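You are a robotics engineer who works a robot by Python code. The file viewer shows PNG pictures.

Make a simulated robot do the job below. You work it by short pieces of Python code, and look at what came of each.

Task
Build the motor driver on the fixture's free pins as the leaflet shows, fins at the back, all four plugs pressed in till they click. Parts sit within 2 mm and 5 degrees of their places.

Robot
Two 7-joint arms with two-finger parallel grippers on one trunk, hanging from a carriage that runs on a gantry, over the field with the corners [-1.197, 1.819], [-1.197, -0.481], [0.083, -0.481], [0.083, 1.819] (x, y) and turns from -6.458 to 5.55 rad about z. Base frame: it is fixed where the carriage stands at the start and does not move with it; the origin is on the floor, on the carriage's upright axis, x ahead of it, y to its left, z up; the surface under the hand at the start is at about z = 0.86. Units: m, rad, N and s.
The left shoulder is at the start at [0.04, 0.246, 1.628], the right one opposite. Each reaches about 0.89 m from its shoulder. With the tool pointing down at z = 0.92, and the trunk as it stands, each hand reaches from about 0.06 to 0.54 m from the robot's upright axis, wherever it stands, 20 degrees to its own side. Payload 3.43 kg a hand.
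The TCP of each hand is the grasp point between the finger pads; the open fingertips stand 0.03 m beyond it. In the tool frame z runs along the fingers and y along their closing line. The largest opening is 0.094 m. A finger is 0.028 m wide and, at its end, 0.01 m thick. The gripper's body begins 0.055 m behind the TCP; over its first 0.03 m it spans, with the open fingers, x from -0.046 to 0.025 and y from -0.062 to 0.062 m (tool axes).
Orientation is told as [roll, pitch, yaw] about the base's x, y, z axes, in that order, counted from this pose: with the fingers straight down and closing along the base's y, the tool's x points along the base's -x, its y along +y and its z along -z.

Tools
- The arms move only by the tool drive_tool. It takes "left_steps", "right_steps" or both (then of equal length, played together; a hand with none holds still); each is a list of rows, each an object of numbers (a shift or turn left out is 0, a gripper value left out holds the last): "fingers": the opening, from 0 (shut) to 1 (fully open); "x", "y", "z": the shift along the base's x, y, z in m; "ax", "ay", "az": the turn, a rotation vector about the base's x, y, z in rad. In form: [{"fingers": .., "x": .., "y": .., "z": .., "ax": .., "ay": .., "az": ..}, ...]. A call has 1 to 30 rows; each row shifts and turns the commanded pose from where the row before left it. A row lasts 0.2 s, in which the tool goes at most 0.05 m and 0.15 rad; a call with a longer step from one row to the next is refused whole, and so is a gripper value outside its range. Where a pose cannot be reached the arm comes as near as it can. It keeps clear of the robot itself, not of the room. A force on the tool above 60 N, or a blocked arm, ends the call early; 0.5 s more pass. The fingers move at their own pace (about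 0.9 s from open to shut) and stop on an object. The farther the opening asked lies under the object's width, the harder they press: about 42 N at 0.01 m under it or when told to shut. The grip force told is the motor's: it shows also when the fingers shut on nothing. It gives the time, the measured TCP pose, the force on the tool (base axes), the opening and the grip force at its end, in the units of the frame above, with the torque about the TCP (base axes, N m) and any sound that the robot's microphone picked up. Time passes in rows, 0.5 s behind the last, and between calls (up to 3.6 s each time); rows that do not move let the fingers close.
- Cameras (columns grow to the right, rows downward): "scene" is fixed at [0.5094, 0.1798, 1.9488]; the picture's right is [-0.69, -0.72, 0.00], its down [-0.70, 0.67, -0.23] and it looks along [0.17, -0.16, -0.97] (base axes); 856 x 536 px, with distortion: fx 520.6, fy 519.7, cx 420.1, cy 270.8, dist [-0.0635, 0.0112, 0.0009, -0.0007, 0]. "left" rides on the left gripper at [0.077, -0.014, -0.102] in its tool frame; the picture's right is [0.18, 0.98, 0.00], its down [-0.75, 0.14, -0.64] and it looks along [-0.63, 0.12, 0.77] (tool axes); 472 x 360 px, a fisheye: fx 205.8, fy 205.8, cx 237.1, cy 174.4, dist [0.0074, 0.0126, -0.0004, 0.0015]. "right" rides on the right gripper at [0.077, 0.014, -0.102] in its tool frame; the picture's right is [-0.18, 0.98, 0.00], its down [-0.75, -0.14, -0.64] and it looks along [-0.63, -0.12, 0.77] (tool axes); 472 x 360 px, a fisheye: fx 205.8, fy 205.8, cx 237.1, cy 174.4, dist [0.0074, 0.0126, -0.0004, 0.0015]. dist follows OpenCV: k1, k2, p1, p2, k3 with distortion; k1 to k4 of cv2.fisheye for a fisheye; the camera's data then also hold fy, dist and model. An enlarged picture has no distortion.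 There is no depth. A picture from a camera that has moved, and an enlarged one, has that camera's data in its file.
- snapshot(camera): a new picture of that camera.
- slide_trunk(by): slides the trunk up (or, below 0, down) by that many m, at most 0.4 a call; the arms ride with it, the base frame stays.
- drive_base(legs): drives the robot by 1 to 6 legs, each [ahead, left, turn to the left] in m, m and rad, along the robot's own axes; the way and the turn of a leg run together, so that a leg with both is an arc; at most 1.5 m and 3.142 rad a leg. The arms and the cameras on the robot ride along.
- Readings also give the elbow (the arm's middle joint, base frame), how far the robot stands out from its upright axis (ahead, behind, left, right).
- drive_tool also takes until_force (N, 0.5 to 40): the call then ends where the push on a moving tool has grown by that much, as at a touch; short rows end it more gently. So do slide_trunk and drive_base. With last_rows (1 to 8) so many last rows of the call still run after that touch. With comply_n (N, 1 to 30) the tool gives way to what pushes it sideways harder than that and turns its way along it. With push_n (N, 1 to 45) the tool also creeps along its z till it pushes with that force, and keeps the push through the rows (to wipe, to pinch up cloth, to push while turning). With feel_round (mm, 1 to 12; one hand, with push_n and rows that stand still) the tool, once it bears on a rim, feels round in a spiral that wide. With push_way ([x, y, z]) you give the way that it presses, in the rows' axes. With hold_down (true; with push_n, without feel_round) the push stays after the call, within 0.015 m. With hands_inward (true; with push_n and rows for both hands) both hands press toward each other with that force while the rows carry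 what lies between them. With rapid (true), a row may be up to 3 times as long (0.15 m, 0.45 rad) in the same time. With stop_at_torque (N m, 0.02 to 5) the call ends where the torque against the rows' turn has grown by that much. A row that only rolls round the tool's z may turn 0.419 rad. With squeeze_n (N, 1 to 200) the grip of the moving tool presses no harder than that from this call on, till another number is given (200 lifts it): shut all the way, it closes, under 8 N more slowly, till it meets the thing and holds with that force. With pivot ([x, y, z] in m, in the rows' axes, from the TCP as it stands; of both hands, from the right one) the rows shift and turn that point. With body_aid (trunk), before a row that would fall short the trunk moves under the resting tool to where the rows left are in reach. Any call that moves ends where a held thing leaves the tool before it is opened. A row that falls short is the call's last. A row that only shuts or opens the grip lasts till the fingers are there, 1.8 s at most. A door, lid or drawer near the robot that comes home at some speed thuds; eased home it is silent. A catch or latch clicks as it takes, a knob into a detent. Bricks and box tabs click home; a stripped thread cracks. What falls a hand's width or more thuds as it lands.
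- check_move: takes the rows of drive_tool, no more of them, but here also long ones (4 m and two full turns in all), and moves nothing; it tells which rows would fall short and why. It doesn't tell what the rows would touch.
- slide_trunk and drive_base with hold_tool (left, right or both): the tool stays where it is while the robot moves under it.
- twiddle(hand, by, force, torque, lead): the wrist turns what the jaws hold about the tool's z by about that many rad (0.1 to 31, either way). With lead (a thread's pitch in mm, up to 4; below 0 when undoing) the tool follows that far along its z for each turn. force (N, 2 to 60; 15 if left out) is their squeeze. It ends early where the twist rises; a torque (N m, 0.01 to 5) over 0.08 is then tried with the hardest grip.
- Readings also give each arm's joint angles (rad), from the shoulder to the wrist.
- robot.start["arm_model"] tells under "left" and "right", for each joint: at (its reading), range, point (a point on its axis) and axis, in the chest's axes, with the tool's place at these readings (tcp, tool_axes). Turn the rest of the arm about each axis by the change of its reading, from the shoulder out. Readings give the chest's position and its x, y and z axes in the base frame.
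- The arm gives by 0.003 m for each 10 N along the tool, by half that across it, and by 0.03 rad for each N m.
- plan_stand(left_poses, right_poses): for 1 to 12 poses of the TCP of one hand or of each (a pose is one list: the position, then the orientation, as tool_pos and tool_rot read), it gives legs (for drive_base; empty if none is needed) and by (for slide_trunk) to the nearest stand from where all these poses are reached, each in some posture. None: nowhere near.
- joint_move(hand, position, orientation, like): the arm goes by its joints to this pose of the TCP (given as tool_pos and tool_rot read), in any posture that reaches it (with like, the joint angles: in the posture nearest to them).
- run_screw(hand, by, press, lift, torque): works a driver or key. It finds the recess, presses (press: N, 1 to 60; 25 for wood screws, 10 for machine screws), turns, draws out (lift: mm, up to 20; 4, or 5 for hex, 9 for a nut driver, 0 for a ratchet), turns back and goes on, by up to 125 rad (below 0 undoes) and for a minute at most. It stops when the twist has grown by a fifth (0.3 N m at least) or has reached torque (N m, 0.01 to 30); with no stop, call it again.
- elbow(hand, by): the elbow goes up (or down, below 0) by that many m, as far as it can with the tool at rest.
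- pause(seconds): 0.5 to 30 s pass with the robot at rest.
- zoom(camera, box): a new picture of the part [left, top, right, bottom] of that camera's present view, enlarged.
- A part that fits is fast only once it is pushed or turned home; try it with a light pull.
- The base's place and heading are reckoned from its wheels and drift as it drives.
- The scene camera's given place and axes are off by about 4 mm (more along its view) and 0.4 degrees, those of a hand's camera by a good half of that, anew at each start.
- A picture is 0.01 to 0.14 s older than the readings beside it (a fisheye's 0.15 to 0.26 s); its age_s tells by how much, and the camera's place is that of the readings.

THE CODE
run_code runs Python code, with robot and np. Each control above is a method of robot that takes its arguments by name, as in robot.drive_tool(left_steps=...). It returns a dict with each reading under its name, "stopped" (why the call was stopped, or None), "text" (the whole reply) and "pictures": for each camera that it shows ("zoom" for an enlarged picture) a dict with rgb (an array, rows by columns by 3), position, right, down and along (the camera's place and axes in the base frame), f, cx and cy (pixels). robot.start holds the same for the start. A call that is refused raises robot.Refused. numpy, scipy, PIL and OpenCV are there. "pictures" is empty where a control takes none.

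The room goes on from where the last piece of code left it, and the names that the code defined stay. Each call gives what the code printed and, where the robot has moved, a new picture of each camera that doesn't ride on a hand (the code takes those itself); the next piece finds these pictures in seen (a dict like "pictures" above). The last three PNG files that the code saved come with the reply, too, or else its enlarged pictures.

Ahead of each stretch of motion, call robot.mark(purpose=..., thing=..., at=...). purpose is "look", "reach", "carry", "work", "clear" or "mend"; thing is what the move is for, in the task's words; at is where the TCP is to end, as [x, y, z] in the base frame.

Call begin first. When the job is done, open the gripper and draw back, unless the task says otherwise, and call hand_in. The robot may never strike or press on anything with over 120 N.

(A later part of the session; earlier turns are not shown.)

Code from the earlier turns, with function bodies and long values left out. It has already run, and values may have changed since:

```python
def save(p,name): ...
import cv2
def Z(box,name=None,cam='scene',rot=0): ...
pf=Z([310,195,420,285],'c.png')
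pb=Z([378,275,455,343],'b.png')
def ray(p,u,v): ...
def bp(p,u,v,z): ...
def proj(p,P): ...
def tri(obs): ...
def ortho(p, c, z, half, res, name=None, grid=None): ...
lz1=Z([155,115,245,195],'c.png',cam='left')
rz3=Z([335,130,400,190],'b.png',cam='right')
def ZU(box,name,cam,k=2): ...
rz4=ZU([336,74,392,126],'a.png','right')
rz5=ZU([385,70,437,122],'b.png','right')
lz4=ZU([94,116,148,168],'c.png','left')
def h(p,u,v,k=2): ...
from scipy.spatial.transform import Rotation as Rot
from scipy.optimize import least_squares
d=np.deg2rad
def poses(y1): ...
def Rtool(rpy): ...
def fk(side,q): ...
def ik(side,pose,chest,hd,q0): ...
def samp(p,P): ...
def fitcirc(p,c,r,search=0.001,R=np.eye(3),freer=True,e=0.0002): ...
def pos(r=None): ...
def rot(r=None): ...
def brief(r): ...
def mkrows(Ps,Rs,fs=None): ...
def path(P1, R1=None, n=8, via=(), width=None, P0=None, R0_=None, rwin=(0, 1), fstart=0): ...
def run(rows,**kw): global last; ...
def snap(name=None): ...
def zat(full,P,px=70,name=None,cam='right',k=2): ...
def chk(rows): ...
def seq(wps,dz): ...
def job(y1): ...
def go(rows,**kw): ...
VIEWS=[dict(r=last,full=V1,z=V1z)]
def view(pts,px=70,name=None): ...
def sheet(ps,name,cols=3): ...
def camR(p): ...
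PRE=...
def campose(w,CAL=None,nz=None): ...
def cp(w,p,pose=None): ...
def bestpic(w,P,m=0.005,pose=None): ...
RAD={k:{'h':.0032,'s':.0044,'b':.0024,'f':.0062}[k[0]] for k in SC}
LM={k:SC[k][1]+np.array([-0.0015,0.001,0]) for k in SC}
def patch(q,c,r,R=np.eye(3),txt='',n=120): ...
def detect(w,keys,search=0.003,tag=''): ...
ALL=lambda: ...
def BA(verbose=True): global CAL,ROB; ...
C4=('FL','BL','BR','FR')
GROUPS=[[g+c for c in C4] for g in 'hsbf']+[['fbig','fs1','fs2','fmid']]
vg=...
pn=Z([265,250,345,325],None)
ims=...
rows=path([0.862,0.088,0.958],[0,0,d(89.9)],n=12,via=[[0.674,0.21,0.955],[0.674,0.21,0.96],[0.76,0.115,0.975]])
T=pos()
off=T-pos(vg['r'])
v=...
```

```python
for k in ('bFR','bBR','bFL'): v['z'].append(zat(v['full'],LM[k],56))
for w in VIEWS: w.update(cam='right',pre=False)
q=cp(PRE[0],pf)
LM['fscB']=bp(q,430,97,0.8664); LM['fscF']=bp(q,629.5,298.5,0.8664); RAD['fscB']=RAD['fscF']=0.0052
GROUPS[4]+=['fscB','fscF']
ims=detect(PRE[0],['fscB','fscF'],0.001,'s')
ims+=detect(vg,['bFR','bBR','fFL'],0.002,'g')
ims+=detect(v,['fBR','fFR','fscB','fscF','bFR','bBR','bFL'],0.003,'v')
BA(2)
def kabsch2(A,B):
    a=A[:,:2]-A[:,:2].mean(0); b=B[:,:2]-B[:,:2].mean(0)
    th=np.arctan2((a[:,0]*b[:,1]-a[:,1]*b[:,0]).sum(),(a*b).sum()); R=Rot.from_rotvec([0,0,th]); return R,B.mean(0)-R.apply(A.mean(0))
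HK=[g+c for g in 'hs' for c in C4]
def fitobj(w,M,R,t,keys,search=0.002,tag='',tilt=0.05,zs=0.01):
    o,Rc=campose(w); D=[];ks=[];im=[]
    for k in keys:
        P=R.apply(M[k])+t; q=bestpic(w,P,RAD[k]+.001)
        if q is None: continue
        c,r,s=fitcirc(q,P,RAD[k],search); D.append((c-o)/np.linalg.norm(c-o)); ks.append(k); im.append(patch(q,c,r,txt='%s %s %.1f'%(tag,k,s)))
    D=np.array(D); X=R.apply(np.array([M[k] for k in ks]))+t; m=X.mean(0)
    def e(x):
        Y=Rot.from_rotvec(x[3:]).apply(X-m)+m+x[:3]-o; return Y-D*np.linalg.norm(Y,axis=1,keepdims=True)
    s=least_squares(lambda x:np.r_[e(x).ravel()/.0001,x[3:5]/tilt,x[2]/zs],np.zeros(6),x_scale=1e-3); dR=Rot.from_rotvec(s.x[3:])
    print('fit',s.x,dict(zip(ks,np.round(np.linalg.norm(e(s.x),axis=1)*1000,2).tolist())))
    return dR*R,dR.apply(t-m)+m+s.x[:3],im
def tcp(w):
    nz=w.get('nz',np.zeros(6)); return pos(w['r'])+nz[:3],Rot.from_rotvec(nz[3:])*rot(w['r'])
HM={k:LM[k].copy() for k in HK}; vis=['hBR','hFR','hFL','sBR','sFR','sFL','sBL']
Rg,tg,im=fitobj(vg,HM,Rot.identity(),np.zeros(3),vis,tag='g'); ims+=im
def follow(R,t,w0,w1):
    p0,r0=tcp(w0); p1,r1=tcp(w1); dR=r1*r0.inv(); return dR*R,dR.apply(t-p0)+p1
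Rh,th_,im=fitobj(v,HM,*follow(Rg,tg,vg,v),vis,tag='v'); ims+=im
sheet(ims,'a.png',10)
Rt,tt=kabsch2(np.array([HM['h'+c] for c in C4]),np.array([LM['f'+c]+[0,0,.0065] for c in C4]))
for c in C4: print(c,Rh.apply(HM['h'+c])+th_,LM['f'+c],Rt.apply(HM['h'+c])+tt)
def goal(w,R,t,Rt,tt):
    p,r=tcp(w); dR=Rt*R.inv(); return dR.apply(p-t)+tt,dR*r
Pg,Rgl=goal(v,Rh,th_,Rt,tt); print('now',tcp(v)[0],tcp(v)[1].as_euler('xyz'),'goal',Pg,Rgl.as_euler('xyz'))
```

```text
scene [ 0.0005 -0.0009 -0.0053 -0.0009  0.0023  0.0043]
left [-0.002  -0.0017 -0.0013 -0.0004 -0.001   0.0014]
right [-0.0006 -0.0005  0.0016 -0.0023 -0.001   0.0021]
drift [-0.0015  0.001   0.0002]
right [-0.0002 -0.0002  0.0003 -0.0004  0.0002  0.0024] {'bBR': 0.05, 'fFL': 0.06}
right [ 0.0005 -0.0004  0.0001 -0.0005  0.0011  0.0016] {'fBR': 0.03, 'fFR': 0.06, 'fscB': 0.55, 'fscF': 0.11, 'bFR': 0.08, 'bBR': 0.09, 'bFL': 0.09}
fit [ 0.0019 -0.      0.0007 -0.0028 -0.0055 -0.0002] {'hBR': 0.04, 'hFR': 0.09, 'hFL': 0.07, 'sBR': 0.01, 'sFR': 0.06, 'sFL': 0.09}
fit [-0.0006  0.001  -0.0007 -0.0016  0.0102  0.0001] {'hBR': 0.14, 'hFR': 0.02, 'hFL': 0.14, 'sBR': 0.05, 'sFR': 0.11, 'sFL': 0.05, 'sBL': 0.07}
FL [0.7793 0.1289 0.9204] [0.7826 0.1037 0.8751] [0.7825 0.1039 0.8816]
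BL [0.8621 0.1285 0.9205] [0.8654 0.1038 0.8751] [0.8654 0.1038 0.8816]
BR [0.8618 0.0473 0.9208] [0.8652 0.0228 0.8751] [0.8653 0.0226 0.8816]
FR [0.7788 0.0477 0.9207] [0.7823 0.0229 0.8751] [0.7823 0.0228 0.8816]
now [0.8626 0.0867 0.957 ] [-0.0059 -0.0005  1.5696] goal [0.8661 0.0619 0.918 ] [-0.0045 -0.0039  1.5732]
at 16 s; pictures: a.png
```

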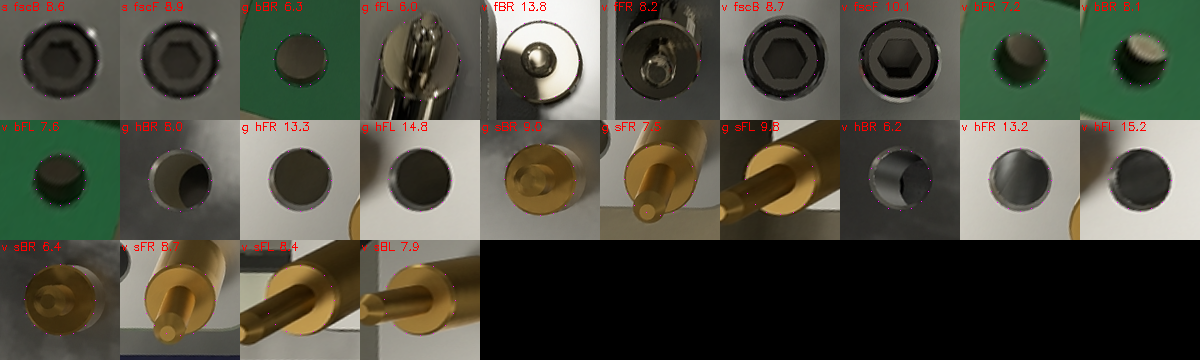

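```python
RAD['fscB']=RAD['fscF']=0.0060
ims=detect(PRE[0],['fscB','fscF'],0.0008,'s')+detect(v,['fscB','fscF'],0.001,'v')
BA(1)
Rh,th_,im=fitobj(v,HM,Rh,th_,vis,0.0006,tag='v')
Rt,tt=kabsch2(np.array([HM['h'+c] for c in C4]),np.array([LM['f'+c]+[0,0,.0065] for c in C4]))
Pg,Rgl=goal(v,Rh,th_,Rt,tt); p0,r0=tcp(v); print(Pg-p0,(Rgl*r0.inv()).as_rotvec())
dyaw=(Rgl*r0.inv()).as_rotvec()[2]
# keep the tilt, aim the holes' middle
mid=np.mean([HM['h'+c] for c in C4],0); dR=Rot.from_rotvec([0,0,dyaw])
P1=Rt.apply(mid)+tt-dR.apply(Rh.apply(mid)+th_-p0); print(P1-p0)
v1=v
go(path(P1+[0,0,0.0105],dR*r0,n=5,via=[P1+[0,0,0.025]],P0=p0,R0_=r0))
off=pos()-pos(vg['r'])
v=view([HM['hBR']+off+[-.005,-.005,0],HM['hFR']+off+[0,-.005,0],HM['hFL']+off+[0,.005,0],HM['sBL']+off,LM['fscB'],LM['fscF']])
for k in ('bFR','bBR','bFL'): v['z'].append(zat(v['full'],LM[k],56))
sheet(v['z'][:6],'b.png',3); v.update(cam='right',pre=False)
ims+=detect(v,['fscB','fscF','bFR','bBR','bFL'],0.002,'v2'); BA(2)
Rh2,th2,im=fitobj(v,HM,*follow(Rh,th_,v1,v),vis,tag='v2'); sheet(ims+im,'a.png',10)
for c in C4: print(c,Rh2.apply(HM['h'+c])+th2-LM['f'+c])
```

```text
scene [ 0.0008 -0.0009 -0.0053 -0.0009  0.002   0.0044]
left [-0.0019 -0.0017 -0.0014 -0.0005 -0.0011  0.0014]
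right [-0.0005 -0.0004  0.0015 -0.0021 -0.001   0.0022]
drift [-0.0016  0.001   0.0001]
right [ 0.0005 -0.0004  0.0002 -0.0007  0.001   0.0018] {'fBR': 0.07, 'fFR': 0.06, 'fscB': 0.07, 'fscF': 0.0, 'bFR': 0.08, 'bBR': 0.07, 'bFL': 0.07}
fit [ 0.     -0.      0.0004 -0.0023 -0.0011  0.0011] {'hBR': 0.24, 'hFR': 0.03, 'hFL': 0.15, 'sBR': 0.19, 'sFR': 0.07, 'sFL': 0.04, 'sBL': 0.13}
[ 0.0033 -0.0249 -0.0394] [0.0057 0.0024 0.0025]
[ 0.0033 -0.0247 -0.0393]
t 16.9 pos [0.8659, 0.0624, 0.9282] rot [-0.007, -0.001, 1.568] F [-0.6, -0.3, -3.0] T [-0.02, -0.13, 0.01] w 0.0139 g 41.6 stop None
  q [0.438, 0.623, 0.578, 0.656, -0.82, -1.279, -0.614] chest [0.0755, 0.1008, 1.4529]
  > right joints allow a turn about the tool's z of: [5.76, -2.793]
scene [ 0.0012 -0.0001 -0.0055 -0.0003  0.0015  0.0039]
left [-0.0019 -0.0018 -0.0014 -0.0005 -0.0007  0.001 ]
right [-0.0006 -0.0003  0.0016 -0.0021 -0.0003  0.0016]
drift [-0.0014  0.001   0.0001]
right [ 0.0008 -0.0003  0.0002 -0.0005  0.0008  0.0015] {'fBR': 0.07, 'fFR': 0.06, 'fscB': 0.08, 'fscF': 0.03, 'bFR': 0.06, 'bBR': 0.07, 'bFL': 0.08}
right [-0.0004 -0.0002  0.0001 -0.0002  0.0006  0.0011] {'fscB': 0.05, 'fscF': 0.05, 'bFR': 0.05, 'bBR': 0.07, 'bFL': 0.04}
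fit [ 0.0006 -0.      0.0017  0.0013 -0.006   0.0003] {'hBR': 0.13, 'hFR': 0.07, 'hFL': 0.08, 'sBR': 0.16, 'sFR': 0.1, 'sFL': 0.07, 'sBL': 0.04}
FL [-0.0002  0.0003  0.0184]
BL [-0.0002 -0.0001  0.0191]
BR [-0.0003 -0.0003  0.0195]
FR [-0.0003  0.      0.0187]
at 17 s; pictures: scene, b.png, a.png
```

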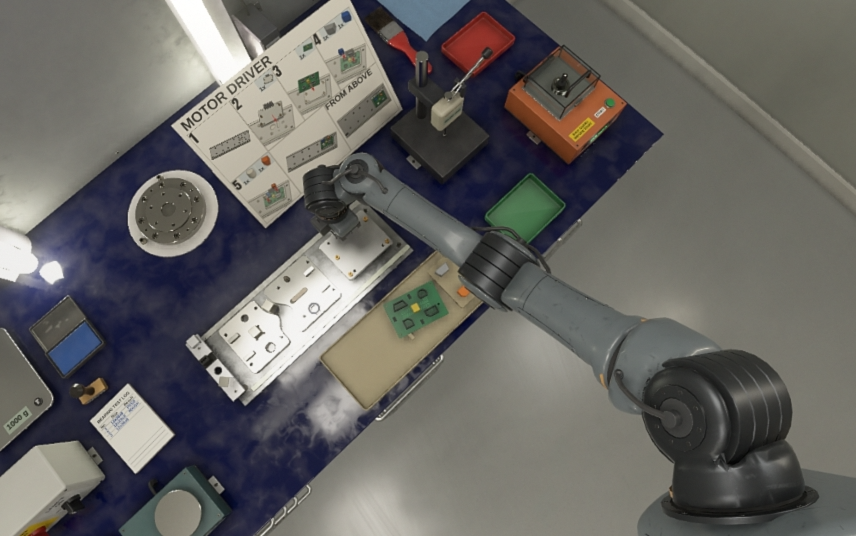

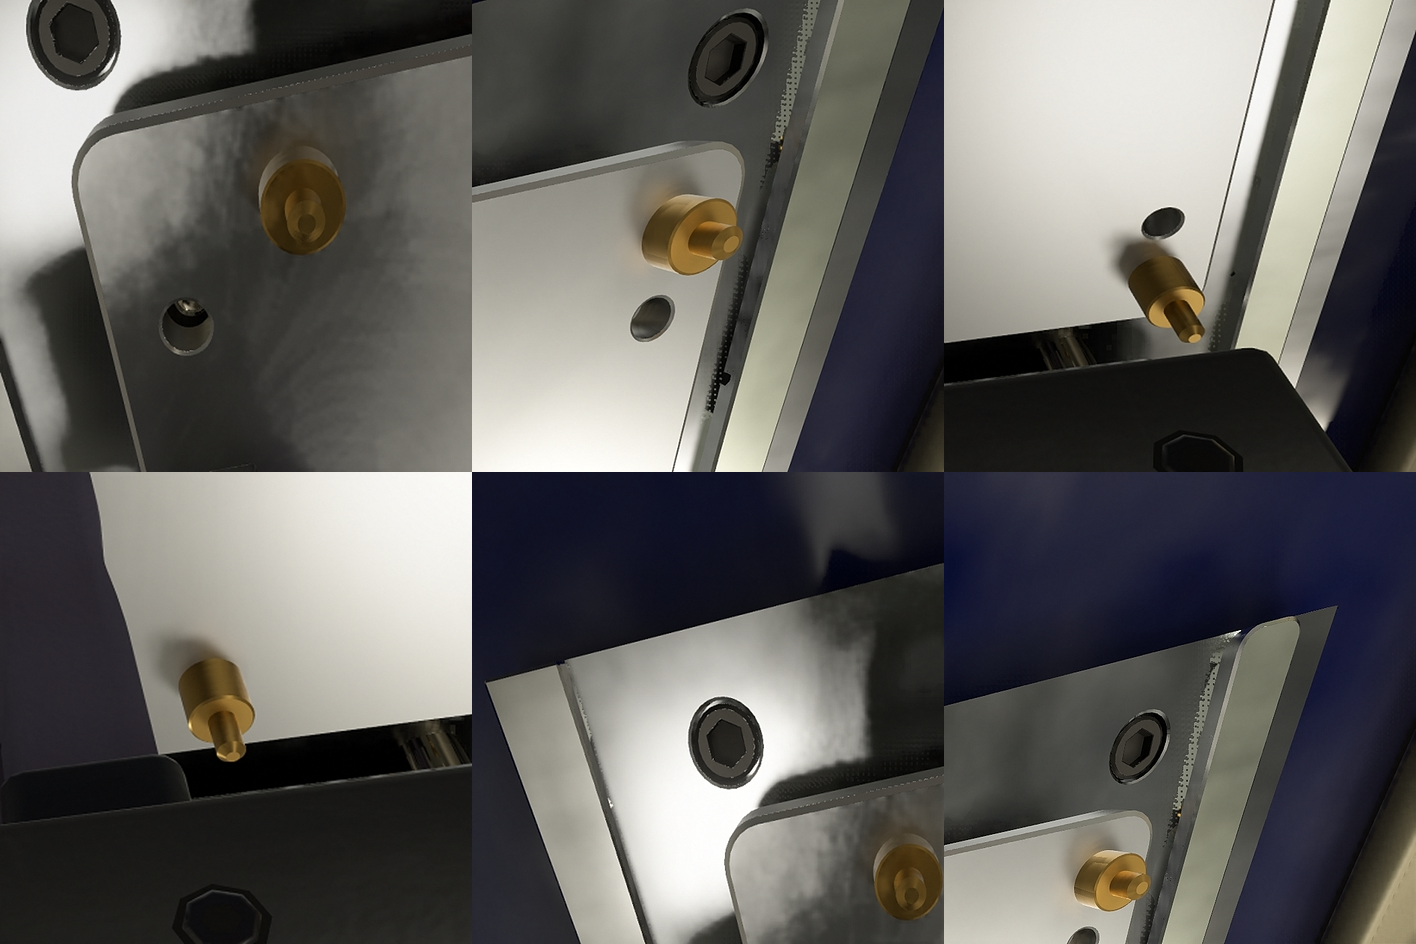

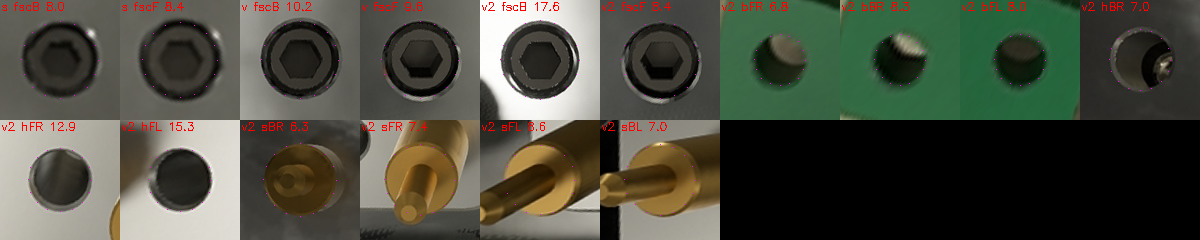

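```python
v2=v
go([dict(x=0.0002,z=-0.002)]+[dict(z=-0.002)]*7,until_force=7)
off=pos()-pos(vg['r'])
v=view([HM['hBR']+off+[-.005,-.005,0],HM['hFR']+off+[0,-.005,0],HM['hFL']+off+[0,.005,0],HM['sBL']+off,LM['fscB'],LM['fscF']])
for k in ('bFR','bBR','bFL'): v['z'].append(zat(v['full'],LM[k],56))
sheet(v['z'][:6],'b.png',3); v.update(cam='right',pre=False)
ims=detect(v,['fscB','fscF','bFR','bBR','bFL'],0.002,'v3'); BA(1)
Rh3,th3,im=fitobj(v,HM,*follow(Rh2,th2,v2,v),vis,tag='v3')
for c in C4: print(c,Rh3.apply(HM['h'+c])+th3-LM['f'+c])
```

```text
t 18.3 pos [0.8667, 0.0641, 0.9239] rot [-0.001, 0.0, 1.571] F [-1.0, 0.3, -4.1] T [-0.03, -0.1, 0.06] w 0.0139 g 42.4 stop stopped in row 5 (right hand): the force on the tool changed by as much as was asked; the commanded pose now lies on the row's line, as far along as the tool got
  q [0.445, 0.627, 0.567, 0.634, -0.806, -1.265, -0.63] chest [0.0754, 0.1009, 1.4528]
  > right joints allow a turn about the tool's z of: [5.76, -2.793]
  > stopped in row 5 (right hand): the force on the tool changed by as much as was asked; the commanded pose now lies on the row's line, as far along as the tool got
scene [ 0.0011  0.0005 -0.0057  0.0002  0.0015  0.003 ]
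left [-0.0018 -0.002  -0.0016 -0.0003 -0.0004  0.0004]
right [-0.0006 -0.0002  0.0017 -0.002   0.0003  0.0008]
drift [-0.001   0.0008  0.0004]
right [-0.0008 -0.0005 -0.0003 -0.0005  0.0004 -0.0001] {'fscB': 0.02, 'fscF': 0.01, 'bFR': 0.06, 'bBR': 0.03, 'bFL': 0.02}
fit [ 0.0002 -0.0007 -0.0008  0.0048  0.0046  0.0019] {'hBR': 0.19, 'hFR': 0.04, 'hFL': 0.14, 'sBR': 0.16, 'sFR': 0.05, 'sFL': 0.04, 'sBL': 0.12}
FL [-0.0005  0.0003  0.0136]
BL [-0.0006  0.0001  0.0135]
BR [-0.0005 -0.0001  0.0135]
FR [-0.0005  0.      0.0137]
at 18 s; pictures: scene, b.png
```

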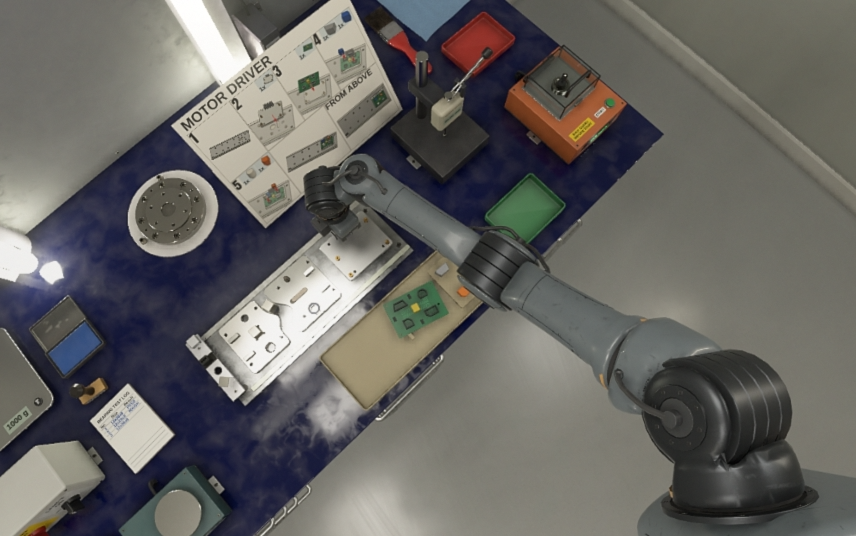

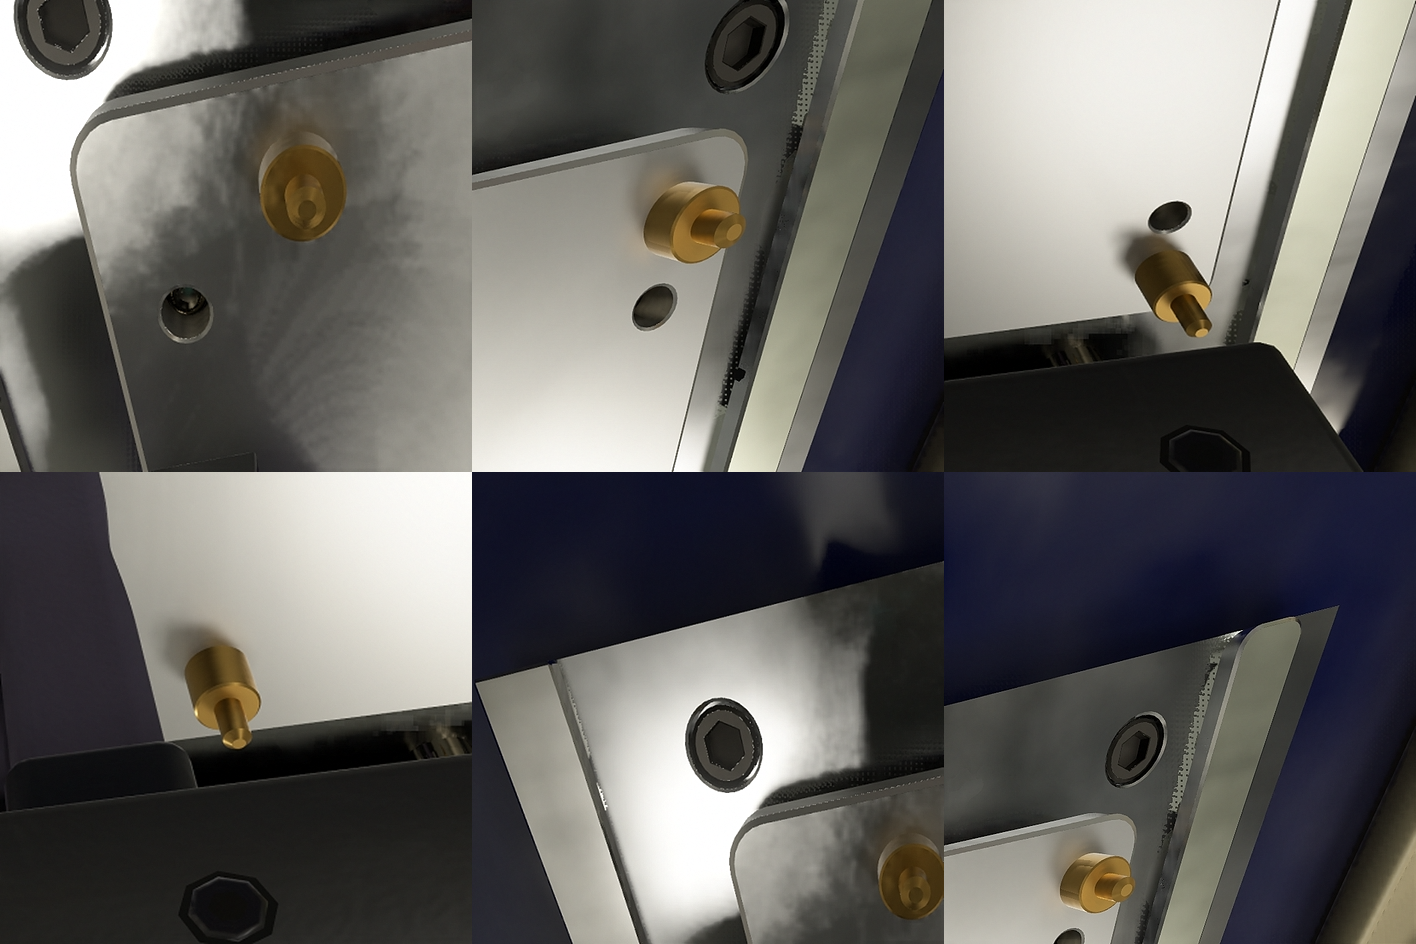

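```python
v3=v
go([dict(x=0.0004,z=-0.001)]+[dict(z=-0.0018)]*6,until_force=12)
def hsview(prev,R,t):
    off=pos()-pos(vg['r'])
    v=view([HM['hBR']+off+[-.005,-.005,0],HM['hFR']+off+[0,-.005,0],HM['hFL']+off+[0,.005,0],HM['sBL']+off,LM['fscB'],LM['fscF']])
    for k in ('bFR','bBR','bFL'): v['z'].append(zat(v['full'],LM[k],56))
    sheet(v['z'][:6],'b.png',3); v.update(cam='right',pre=False)
    ims=detect(v,['fscB','fscF','bFR','bBR','bFL'],0.002,'v3'); BA(1)
    R,t,im=fitobj(v,HM,*follow(R,t,prev,v),vis,tag='v3')
    for c in C4: print(c,R.apply(HM['h'+c])+t-LM['f'+c])
    return v,R,t
v4,Rh4,th4=hsview(v3,Rh3,th3)
```

```text
t 20.1 pos [0.8668, 0.0641, 0.9207] rot [0.0, 0.001, 1.571] F [-2.6, -1.0, -1.2] T [0.01, -0.05, 0.03] w 0.0139 g 41.8 stop stopped in row 6 (right hand): the force on the tool changed by as much as was asked; the commanded pose now lies on the row's line, as far along as the tool got
  q [0.454, 0.63, 0.552, 0.611, -0.787, -1.251, -0.644] chest [0.0754, 0.1006, 1.4528]
  > right joints allow a turn about the tool's z of: [5.585, -2.793]
  > stopped in row 6 (right hand): the force on the tool changed by as much as was asked; the commanded pose now lies on the row's line, as far along as the tool got
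scene [ 0.0012  0.0005 -0.0055  0.0003  0.0015  0.0034]
left [-0.002  -0.0019 -0.0015 -0.0004 -0.0006  0.0006]
right [-0.0006 -0.0002  0.0017 -0.002   0.0001  0.001 ]
drift [-0.0012  0.0012  0.0001]
right [ 0.0007  0.0003 -0.0002  0.0002 -0.0006  0.0021] {'fscB': 0.04, 'fscF': 0.02, 'bFR': 0.03, 'bBR': 0.02, 'bFL': 0.02}
fit [-0.0016 -0.0003 -0.0004 -0.0009  0.0014 -0.0011] {'hBR': 0.2, 'hFR': 0.04, 'hFL': 0.14, 'sBR': 0.14, 'sFR': 0.07, 'sFL': 0.03, 'sBL': 0.12}
FL [-0.0003  0.0007  0.0099]
BL [-0.0003  0.0007  0.0096]
BR [-0.      0.0005  0.0098]
FR [-0.0001  0.0004  0.01  ]
at 20 s; pictures: scene, b.png
```

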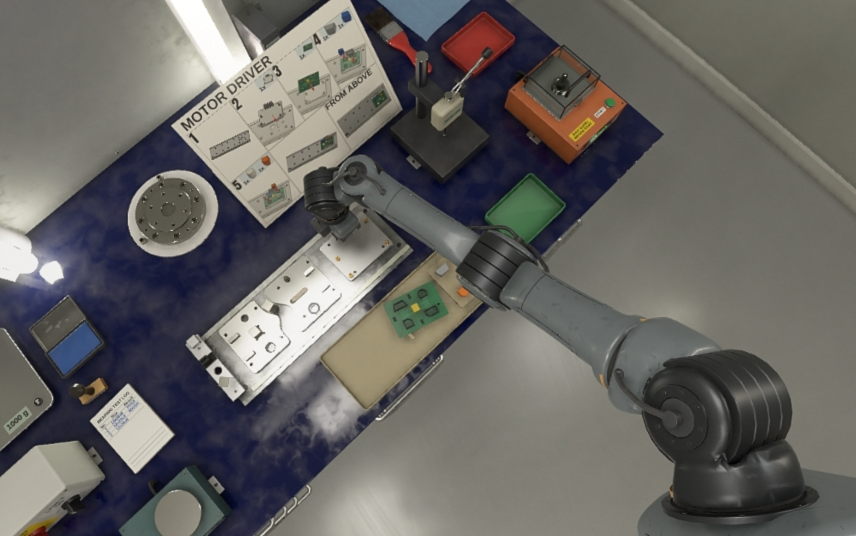

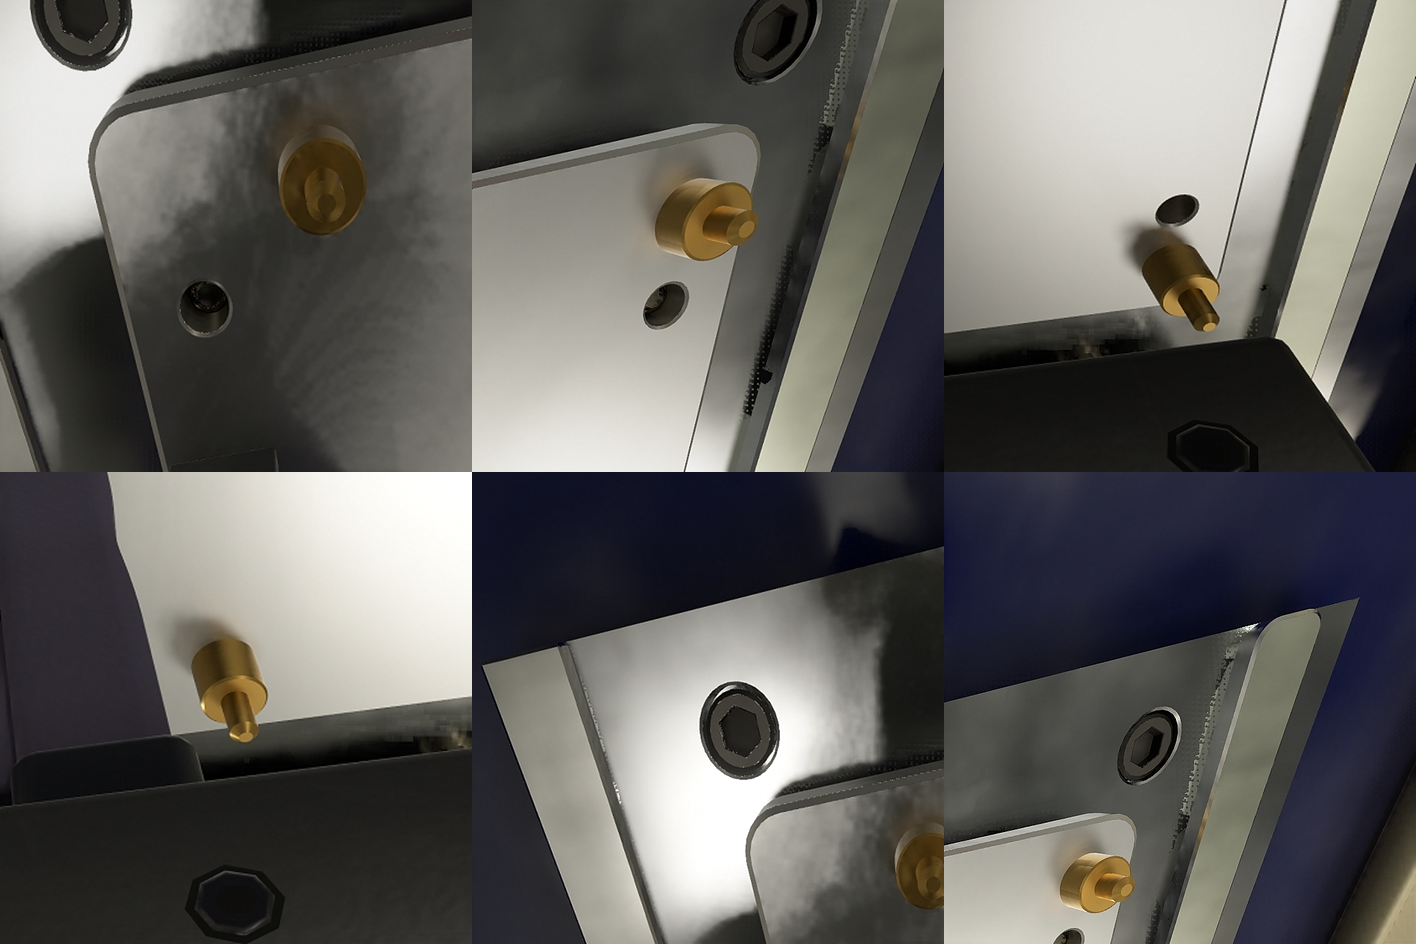

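```python
def vsec(q,A,B,z0,z1,res=0.0001):
    A=np.array(A[:2]);B=np.array(B[:2]); n=int(np.linalg.norm(B-A)/res); zs=z1-np.arange(int((z1-z0)/res))*res
    xy=A+np.linspace(0,1,n)[:,None]*(B-A); P=np.concatenate([np.broadcast_to(xy,(len(zs),n,2)),np.broadcast_to(zs[:,None,None],(len(zs),n,1))],-1)
    im=np.ascontiguousarray(np.clip(samp(q,P)*1.3,0,255).astype(np.uint8))
    for z in np.arange(np.ceil(z0/.002),z1/.002)*.002:
        i=int(round((z1-z)/res)); cv2.line(im,(0,i),(10,i),(255,255,0),1); cv2.putText(im,'%.3f'%z,(12,i+4),0,0.38,(255,0,0),1)
    return im
ex=(LM['hBL']-LM['hFL']); ex/=np.linalg.norm(ex); ey=(LM['hFL']-LM['hFR']); ey/=np.linalg.norm(ey)
A=LM['hFL']-ex*0.0090; B=A-ey*0.04001
A2=LM['hFR']-ey*0.0209+ex*0.02; B2=A2+ex*0.04001
ims=[vsec(cp(PRE[1],lz1),A,B,0.855,0.885),vsec(cp(PRE[2],rz5),A2,B2,0.855,0.885)]
for w,k in ((VIEWS[2],'fFL'),(vg,'fFL')):
    q=bestpic(w,LM[k]); dd=LM[k]-q['position']; n=np.array([-dd[1],dd[0],0]); n/=np.linalg.norm(n)
    ims.append(vsec(q,LM[k]+n*0.020005,LM[k]-n*0.020005,0.860,0.890))
sheet(ims,'a.png',2); print(LM['hFL'],LM['fFL'],LM['fscB'])
```

```text
[0.5893 0.2522 0.8694] [0.7828 0.1041 0.8752] [ 0.8742 -0.0059  0.8687]
at 20 s; pictures: a.png
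```

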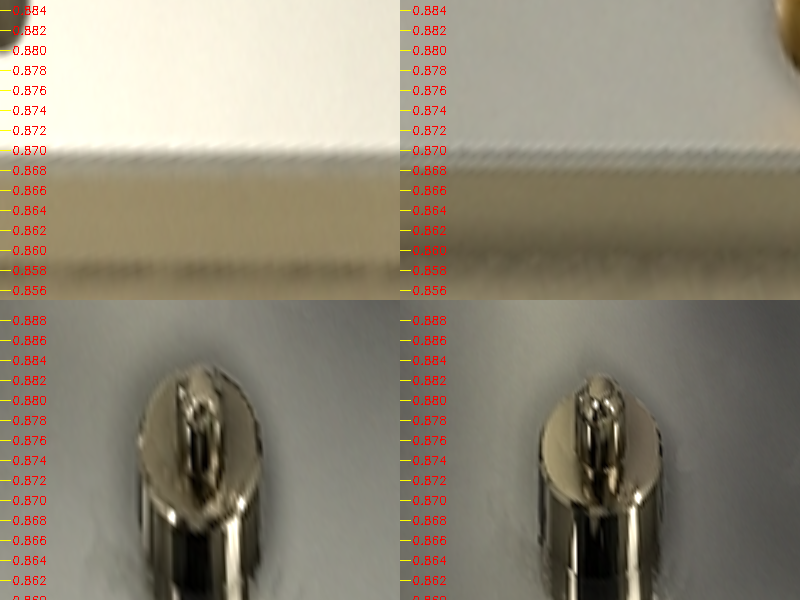

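```python
cS=lambda p: cp(PRE[0],p); cL=lambda p: cp(PRE[1],p); cR=lambda p: cp(PRE[2],p)
qb,qr,ql=cS(pb),cR(rz4),cL(lz4)
G={'y_a':[(qb,384,238),h(qr,461,617),h(ql,535,694)],'y_b':[(qb,431,219),h(qr,397,610),h(ql,435,659)],'y_c':[(qb,456,267),h(qr,437,527),h(ql,441,585)],'y_d':[(qb,409,290),h(qr,503,535),h(ql,545,621)],
'blue1':[(qb,579,232),h(qr,272,477),h(ql,204,435)],'blue2':[(qb,608,288),h(qr,320,377),h(ql,206,336)],'blue3':[(qb,486,280),h(qr,406,492),h(ql,416,515)],
'grey1':[(qb,252,292),h(qr,592,648)],'grey2':[(qb,361,235),h(qr,445,635),h(ql,577,709)],'or1':[(qb,350,427),h(qr,707,418)]}
TP={}
for k,o in G.items():
    TP[k],e=tri(o); print(k,TP[k],np.round(np.array(e)*1000,2))
yc=np.mean([TP['y_'+c] for c in 'abcd'],0); print(yc)
for c in C4: print(LM['b'+c])
Sg=np.array([Rh4.apply(HM['s'+c])+th4 for c in C4])
Rb,tb=kabsch2(np.array([LM['b'+c] for c in C4]),Sg); print(np.rad2deg(Rb.as_rotvec()),Rb.apply(yc)+tb); print(Sg)
# fingertips in the hand's axes
q=cp(vg,vg['z'][3]); p0,r0=tcp(vg)
for uv in ((125,148),(312,116),(360,108)):
    o,dd=ray(q,*uv); o=r0.inv().apply(o-p0); dd=r0.inv().apply(dd)
    print([o+dd*(xx-o[0])/dd[0] for xx in (-0.014,-0.012)])
W1=[(0.866,0.064,0.96,90),(0.641,0.065,0.935,73),(0.641,0.065,0.908,73),(0.641,0.065,0.935,73),(0.70,0.065,0.965,50),(0.80,0.045,0.98,-90),(0.814,0.064,0.935,-90),(0.814,0.064,0.965,-90),
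     (0.66,-0.032,0.94,-90),(0.66,-0.032,0.90,-90),(0.66,-0.032,0.94,-90),(0.795,0.036,0.965,-90),(0.795,0.036,0.935,-90),(0.795,0.036,0.965,-90),
     (0.595,-0.093,0.94,-90),(0.595,-0.093,0.90,-90),(0.595,-0.093,0.94,-90),(0.836,0.092,0.98,-90),(0.836,0.092,0.93,-90)]
print(chk(seq(W1,0)))
```

```text
y_a [0.6493 0.0693 0.8858] [0.91 0.57 0.59]
y_b [0.6449 0.0565 0.8861] [0.46 0.41 0.38]
y_c [0.6307 0.0604 0.8856] [0.36 0.73 0.55]
y_d [0.6348 0.0736 0.8853] [0.5  0.72 0.44]
blue1 [0.616  0.0296 0.8797] [0.28 0.42 0.25]
blue2 [0.5995 0.0345 0.8795] [0.2  0.28 0.11]
blue3 [0.6238 0.0561 0.88  ] [0.24 0.31 0.08]
grey1 [0.6642 0.103  0.8793] [0.05 0.05]
grey2 [0.6553 0.0718 0.8799] [0.14 0.11 0.12]
or1 [0.6204 0.109  0.8799] [0.07 0.07]
[0.6399 0.065  0.8857]
[0.6563 0.0058 0.8708]
[0.6132 0.0227 0.8708]
[0.621  0.125  0.8708]
[0.6862 0.1055 0.8708]
[   0.        0.     -163.2532] [0.8148 0.0643 0.9082]
[[0.782  0.1164 0.8933]
 [0.8282 0.1125 0.8931]
 [0.8502 0.0121 0.8933]
 [0.7822 0.0121 0.8935]]
[array([-0.014 , -0.0121, -0.0319]), array([-0.012 , -0.0129, -0.0361])]
[array([-0.014 ,  0.0085, -0.0318]), array([-0.012 ,  0.0083, -0.0359])]
[array([-0.014 ,  0.0136, -0.0317]), array([-0.012 ,  0.0136, -0.0358])]
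every row is in reach
at 20 s; pictures: scene
```

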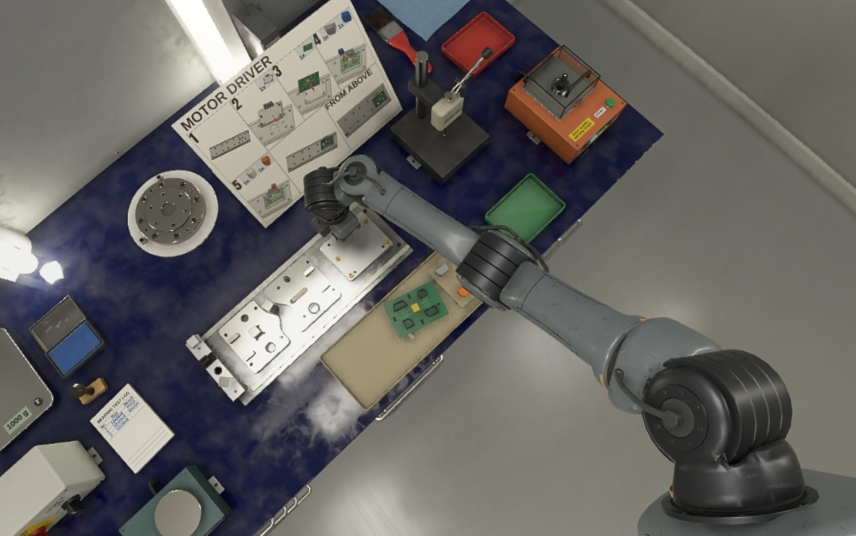

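```python
p=pos()
rows1=[dict(fingers=0.032/0.094)]
rows2=path([0.640,0.065,0.932],[0,0,d(73.2)],n=13,via=[p+[0,0,0.055],p+[0,0,0.06],[0.72,0.065,0.975],[0.65,0.065,0.955]])
print(p+np.cumsum([[r['x'],r['y'],r['z']] for r in rows2],0)); t=chk(rows1+rows2); print(t)
```

```text
[[0.8668 0.0641 0.9276]
 [0.8654 0.0641 0.9443]
 [0.8511 0.0642 0.9633]
 [0.8274 0.0643 0.9698]
 [0.8028 0.0644 0.9713]
 [0.7782 0.0646 0.9706]
 [0.7536 0.0647 0.9686]
 [0.7292 0.0648 0.9655]
 [0.7049 0.0649 0.9611]
 [0.681  0.0649 0.9553]
 [0.6579 0.065  0.9468]
 [0.644  0.065  0.9376]
 [0.64   0.065  0.932 ]]
every row is in reach
at 20 s; pictures: scene
```

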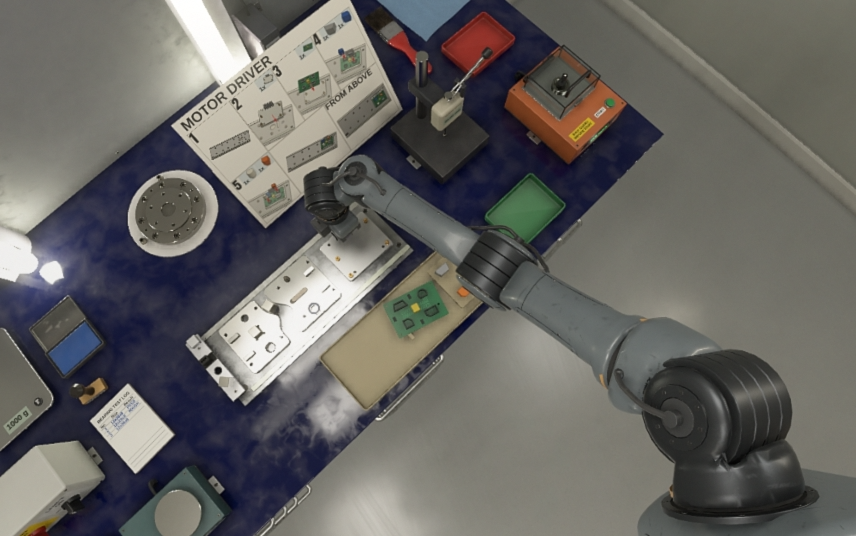

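```python
robot.mark(purpose='clear',thing='heat sink with the fins',at=[float(x) for x in p])
go(rows1)
v5,Rh5,th5=hsview(v4,Rh4,th4)
for c in C4:
    LM['S'+c]=Rh5.apply(HM['s'+c])+th5; RAD['S'+c]=.0044; LM['H'+c]=Rh5.apply(HM['h'+c])+th5; RAD['H'+c]=.0032
GROUPS+=[['S'+c for c in C4],['H'+c for c in C4]]
robot.mark(purpose='reach',thing='circuit board',at=[0.640,0.065,0.910])
p=pos()
go(path([0.640,0.065,0.932],[0,0,d(73.2)],n=12,via=[p+[0,0,0.055],p+[0,0,0.06],[0.72,0.065,0.975],[0.65,0.065,0.955]],rwin=(0.2,1)))
v6=view([LM['bFL'],LM['bBL'],LM['bBR'],LM['bFR'],yc,TP['blue1']+[-0.004,0.012,0],[0.655,0.033,0.878],LM['SFR'],LM['SFL']],name='a.png'); v6.update(cam='right',pre=False)
sheet(v6['z'],'c.png',3)
```

```text
t 21.5 pos [0.8658, 0.0627, 0.9209] rot [0.0, 0.001, 1.571] F [0.4, -0.3, -0.1] T [-0.01, -0.02, 0.0] w 0.0319 g 0.0 stop None
  q [0.454, 0.63, 0.552, 0.611, -0.789, -1.251, -0.644] chest [0.0757, 0.1008, 1.4529]
  > right_mean force: [-1.22, -0.52, 0.09]
  > right joints allow a turn about the tool's z of: [5.585, -2.793]
scene [ 0.0011  0.0005 -0.0057  0.0003  0.0015  0.0035]
left [-0.0018 -0.0018 -0.0015 -0.0004 -0.0005  0.0007]
right [-0.0006 -0.0002  0.0017 -0.002   0.0001  0.0012]
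drift [-0.0013  0.0011 -0.0001]
right [-0.0002  0.0005  0.0004  0.0004  0.0006  0.0003] {'fscB': 0.02, 'fscF': 0.12, 'bFR': 0.02, 'bBR': 0.04, 'bFL': 0.05}
fit [ 0.0016  0.0007 -0.0001  0.0117 -0.0487  0.0024] {'hBR': 0.56, 'hFR': 0.39, 'hFL': 0.38, 'sBR': 0.71, 'sFR': 0.35, 'sFL': 0.73, 'sBL': 1.74}
FL [-0.0006  0.0006  0.0101]
BL [-0.0007  0.0006  0.0138]
BR [-0.0003  0.0004  0.013 ]
FR [-0.0003  0.0003  0.0093]
t 24.4 pos [0.6404, 0.0653, 0.9324] rot [-0.005, 0.003, 1.278] F [-0.3, -0.6, 0.3] T [0.02, 0.0, 0.01] w 0.0319 g 0.1 stop None
  q [0.096, -0.131, 1.082, 1.721, -1.108, -1.74, -0.302] chest [0.0758, 0.1009, 1.4533]
  > right joints allow a turn about the tool's z of: [4.887, -2.793]
at 24 s; pictures: scene, b.png, a.png, c.png
```

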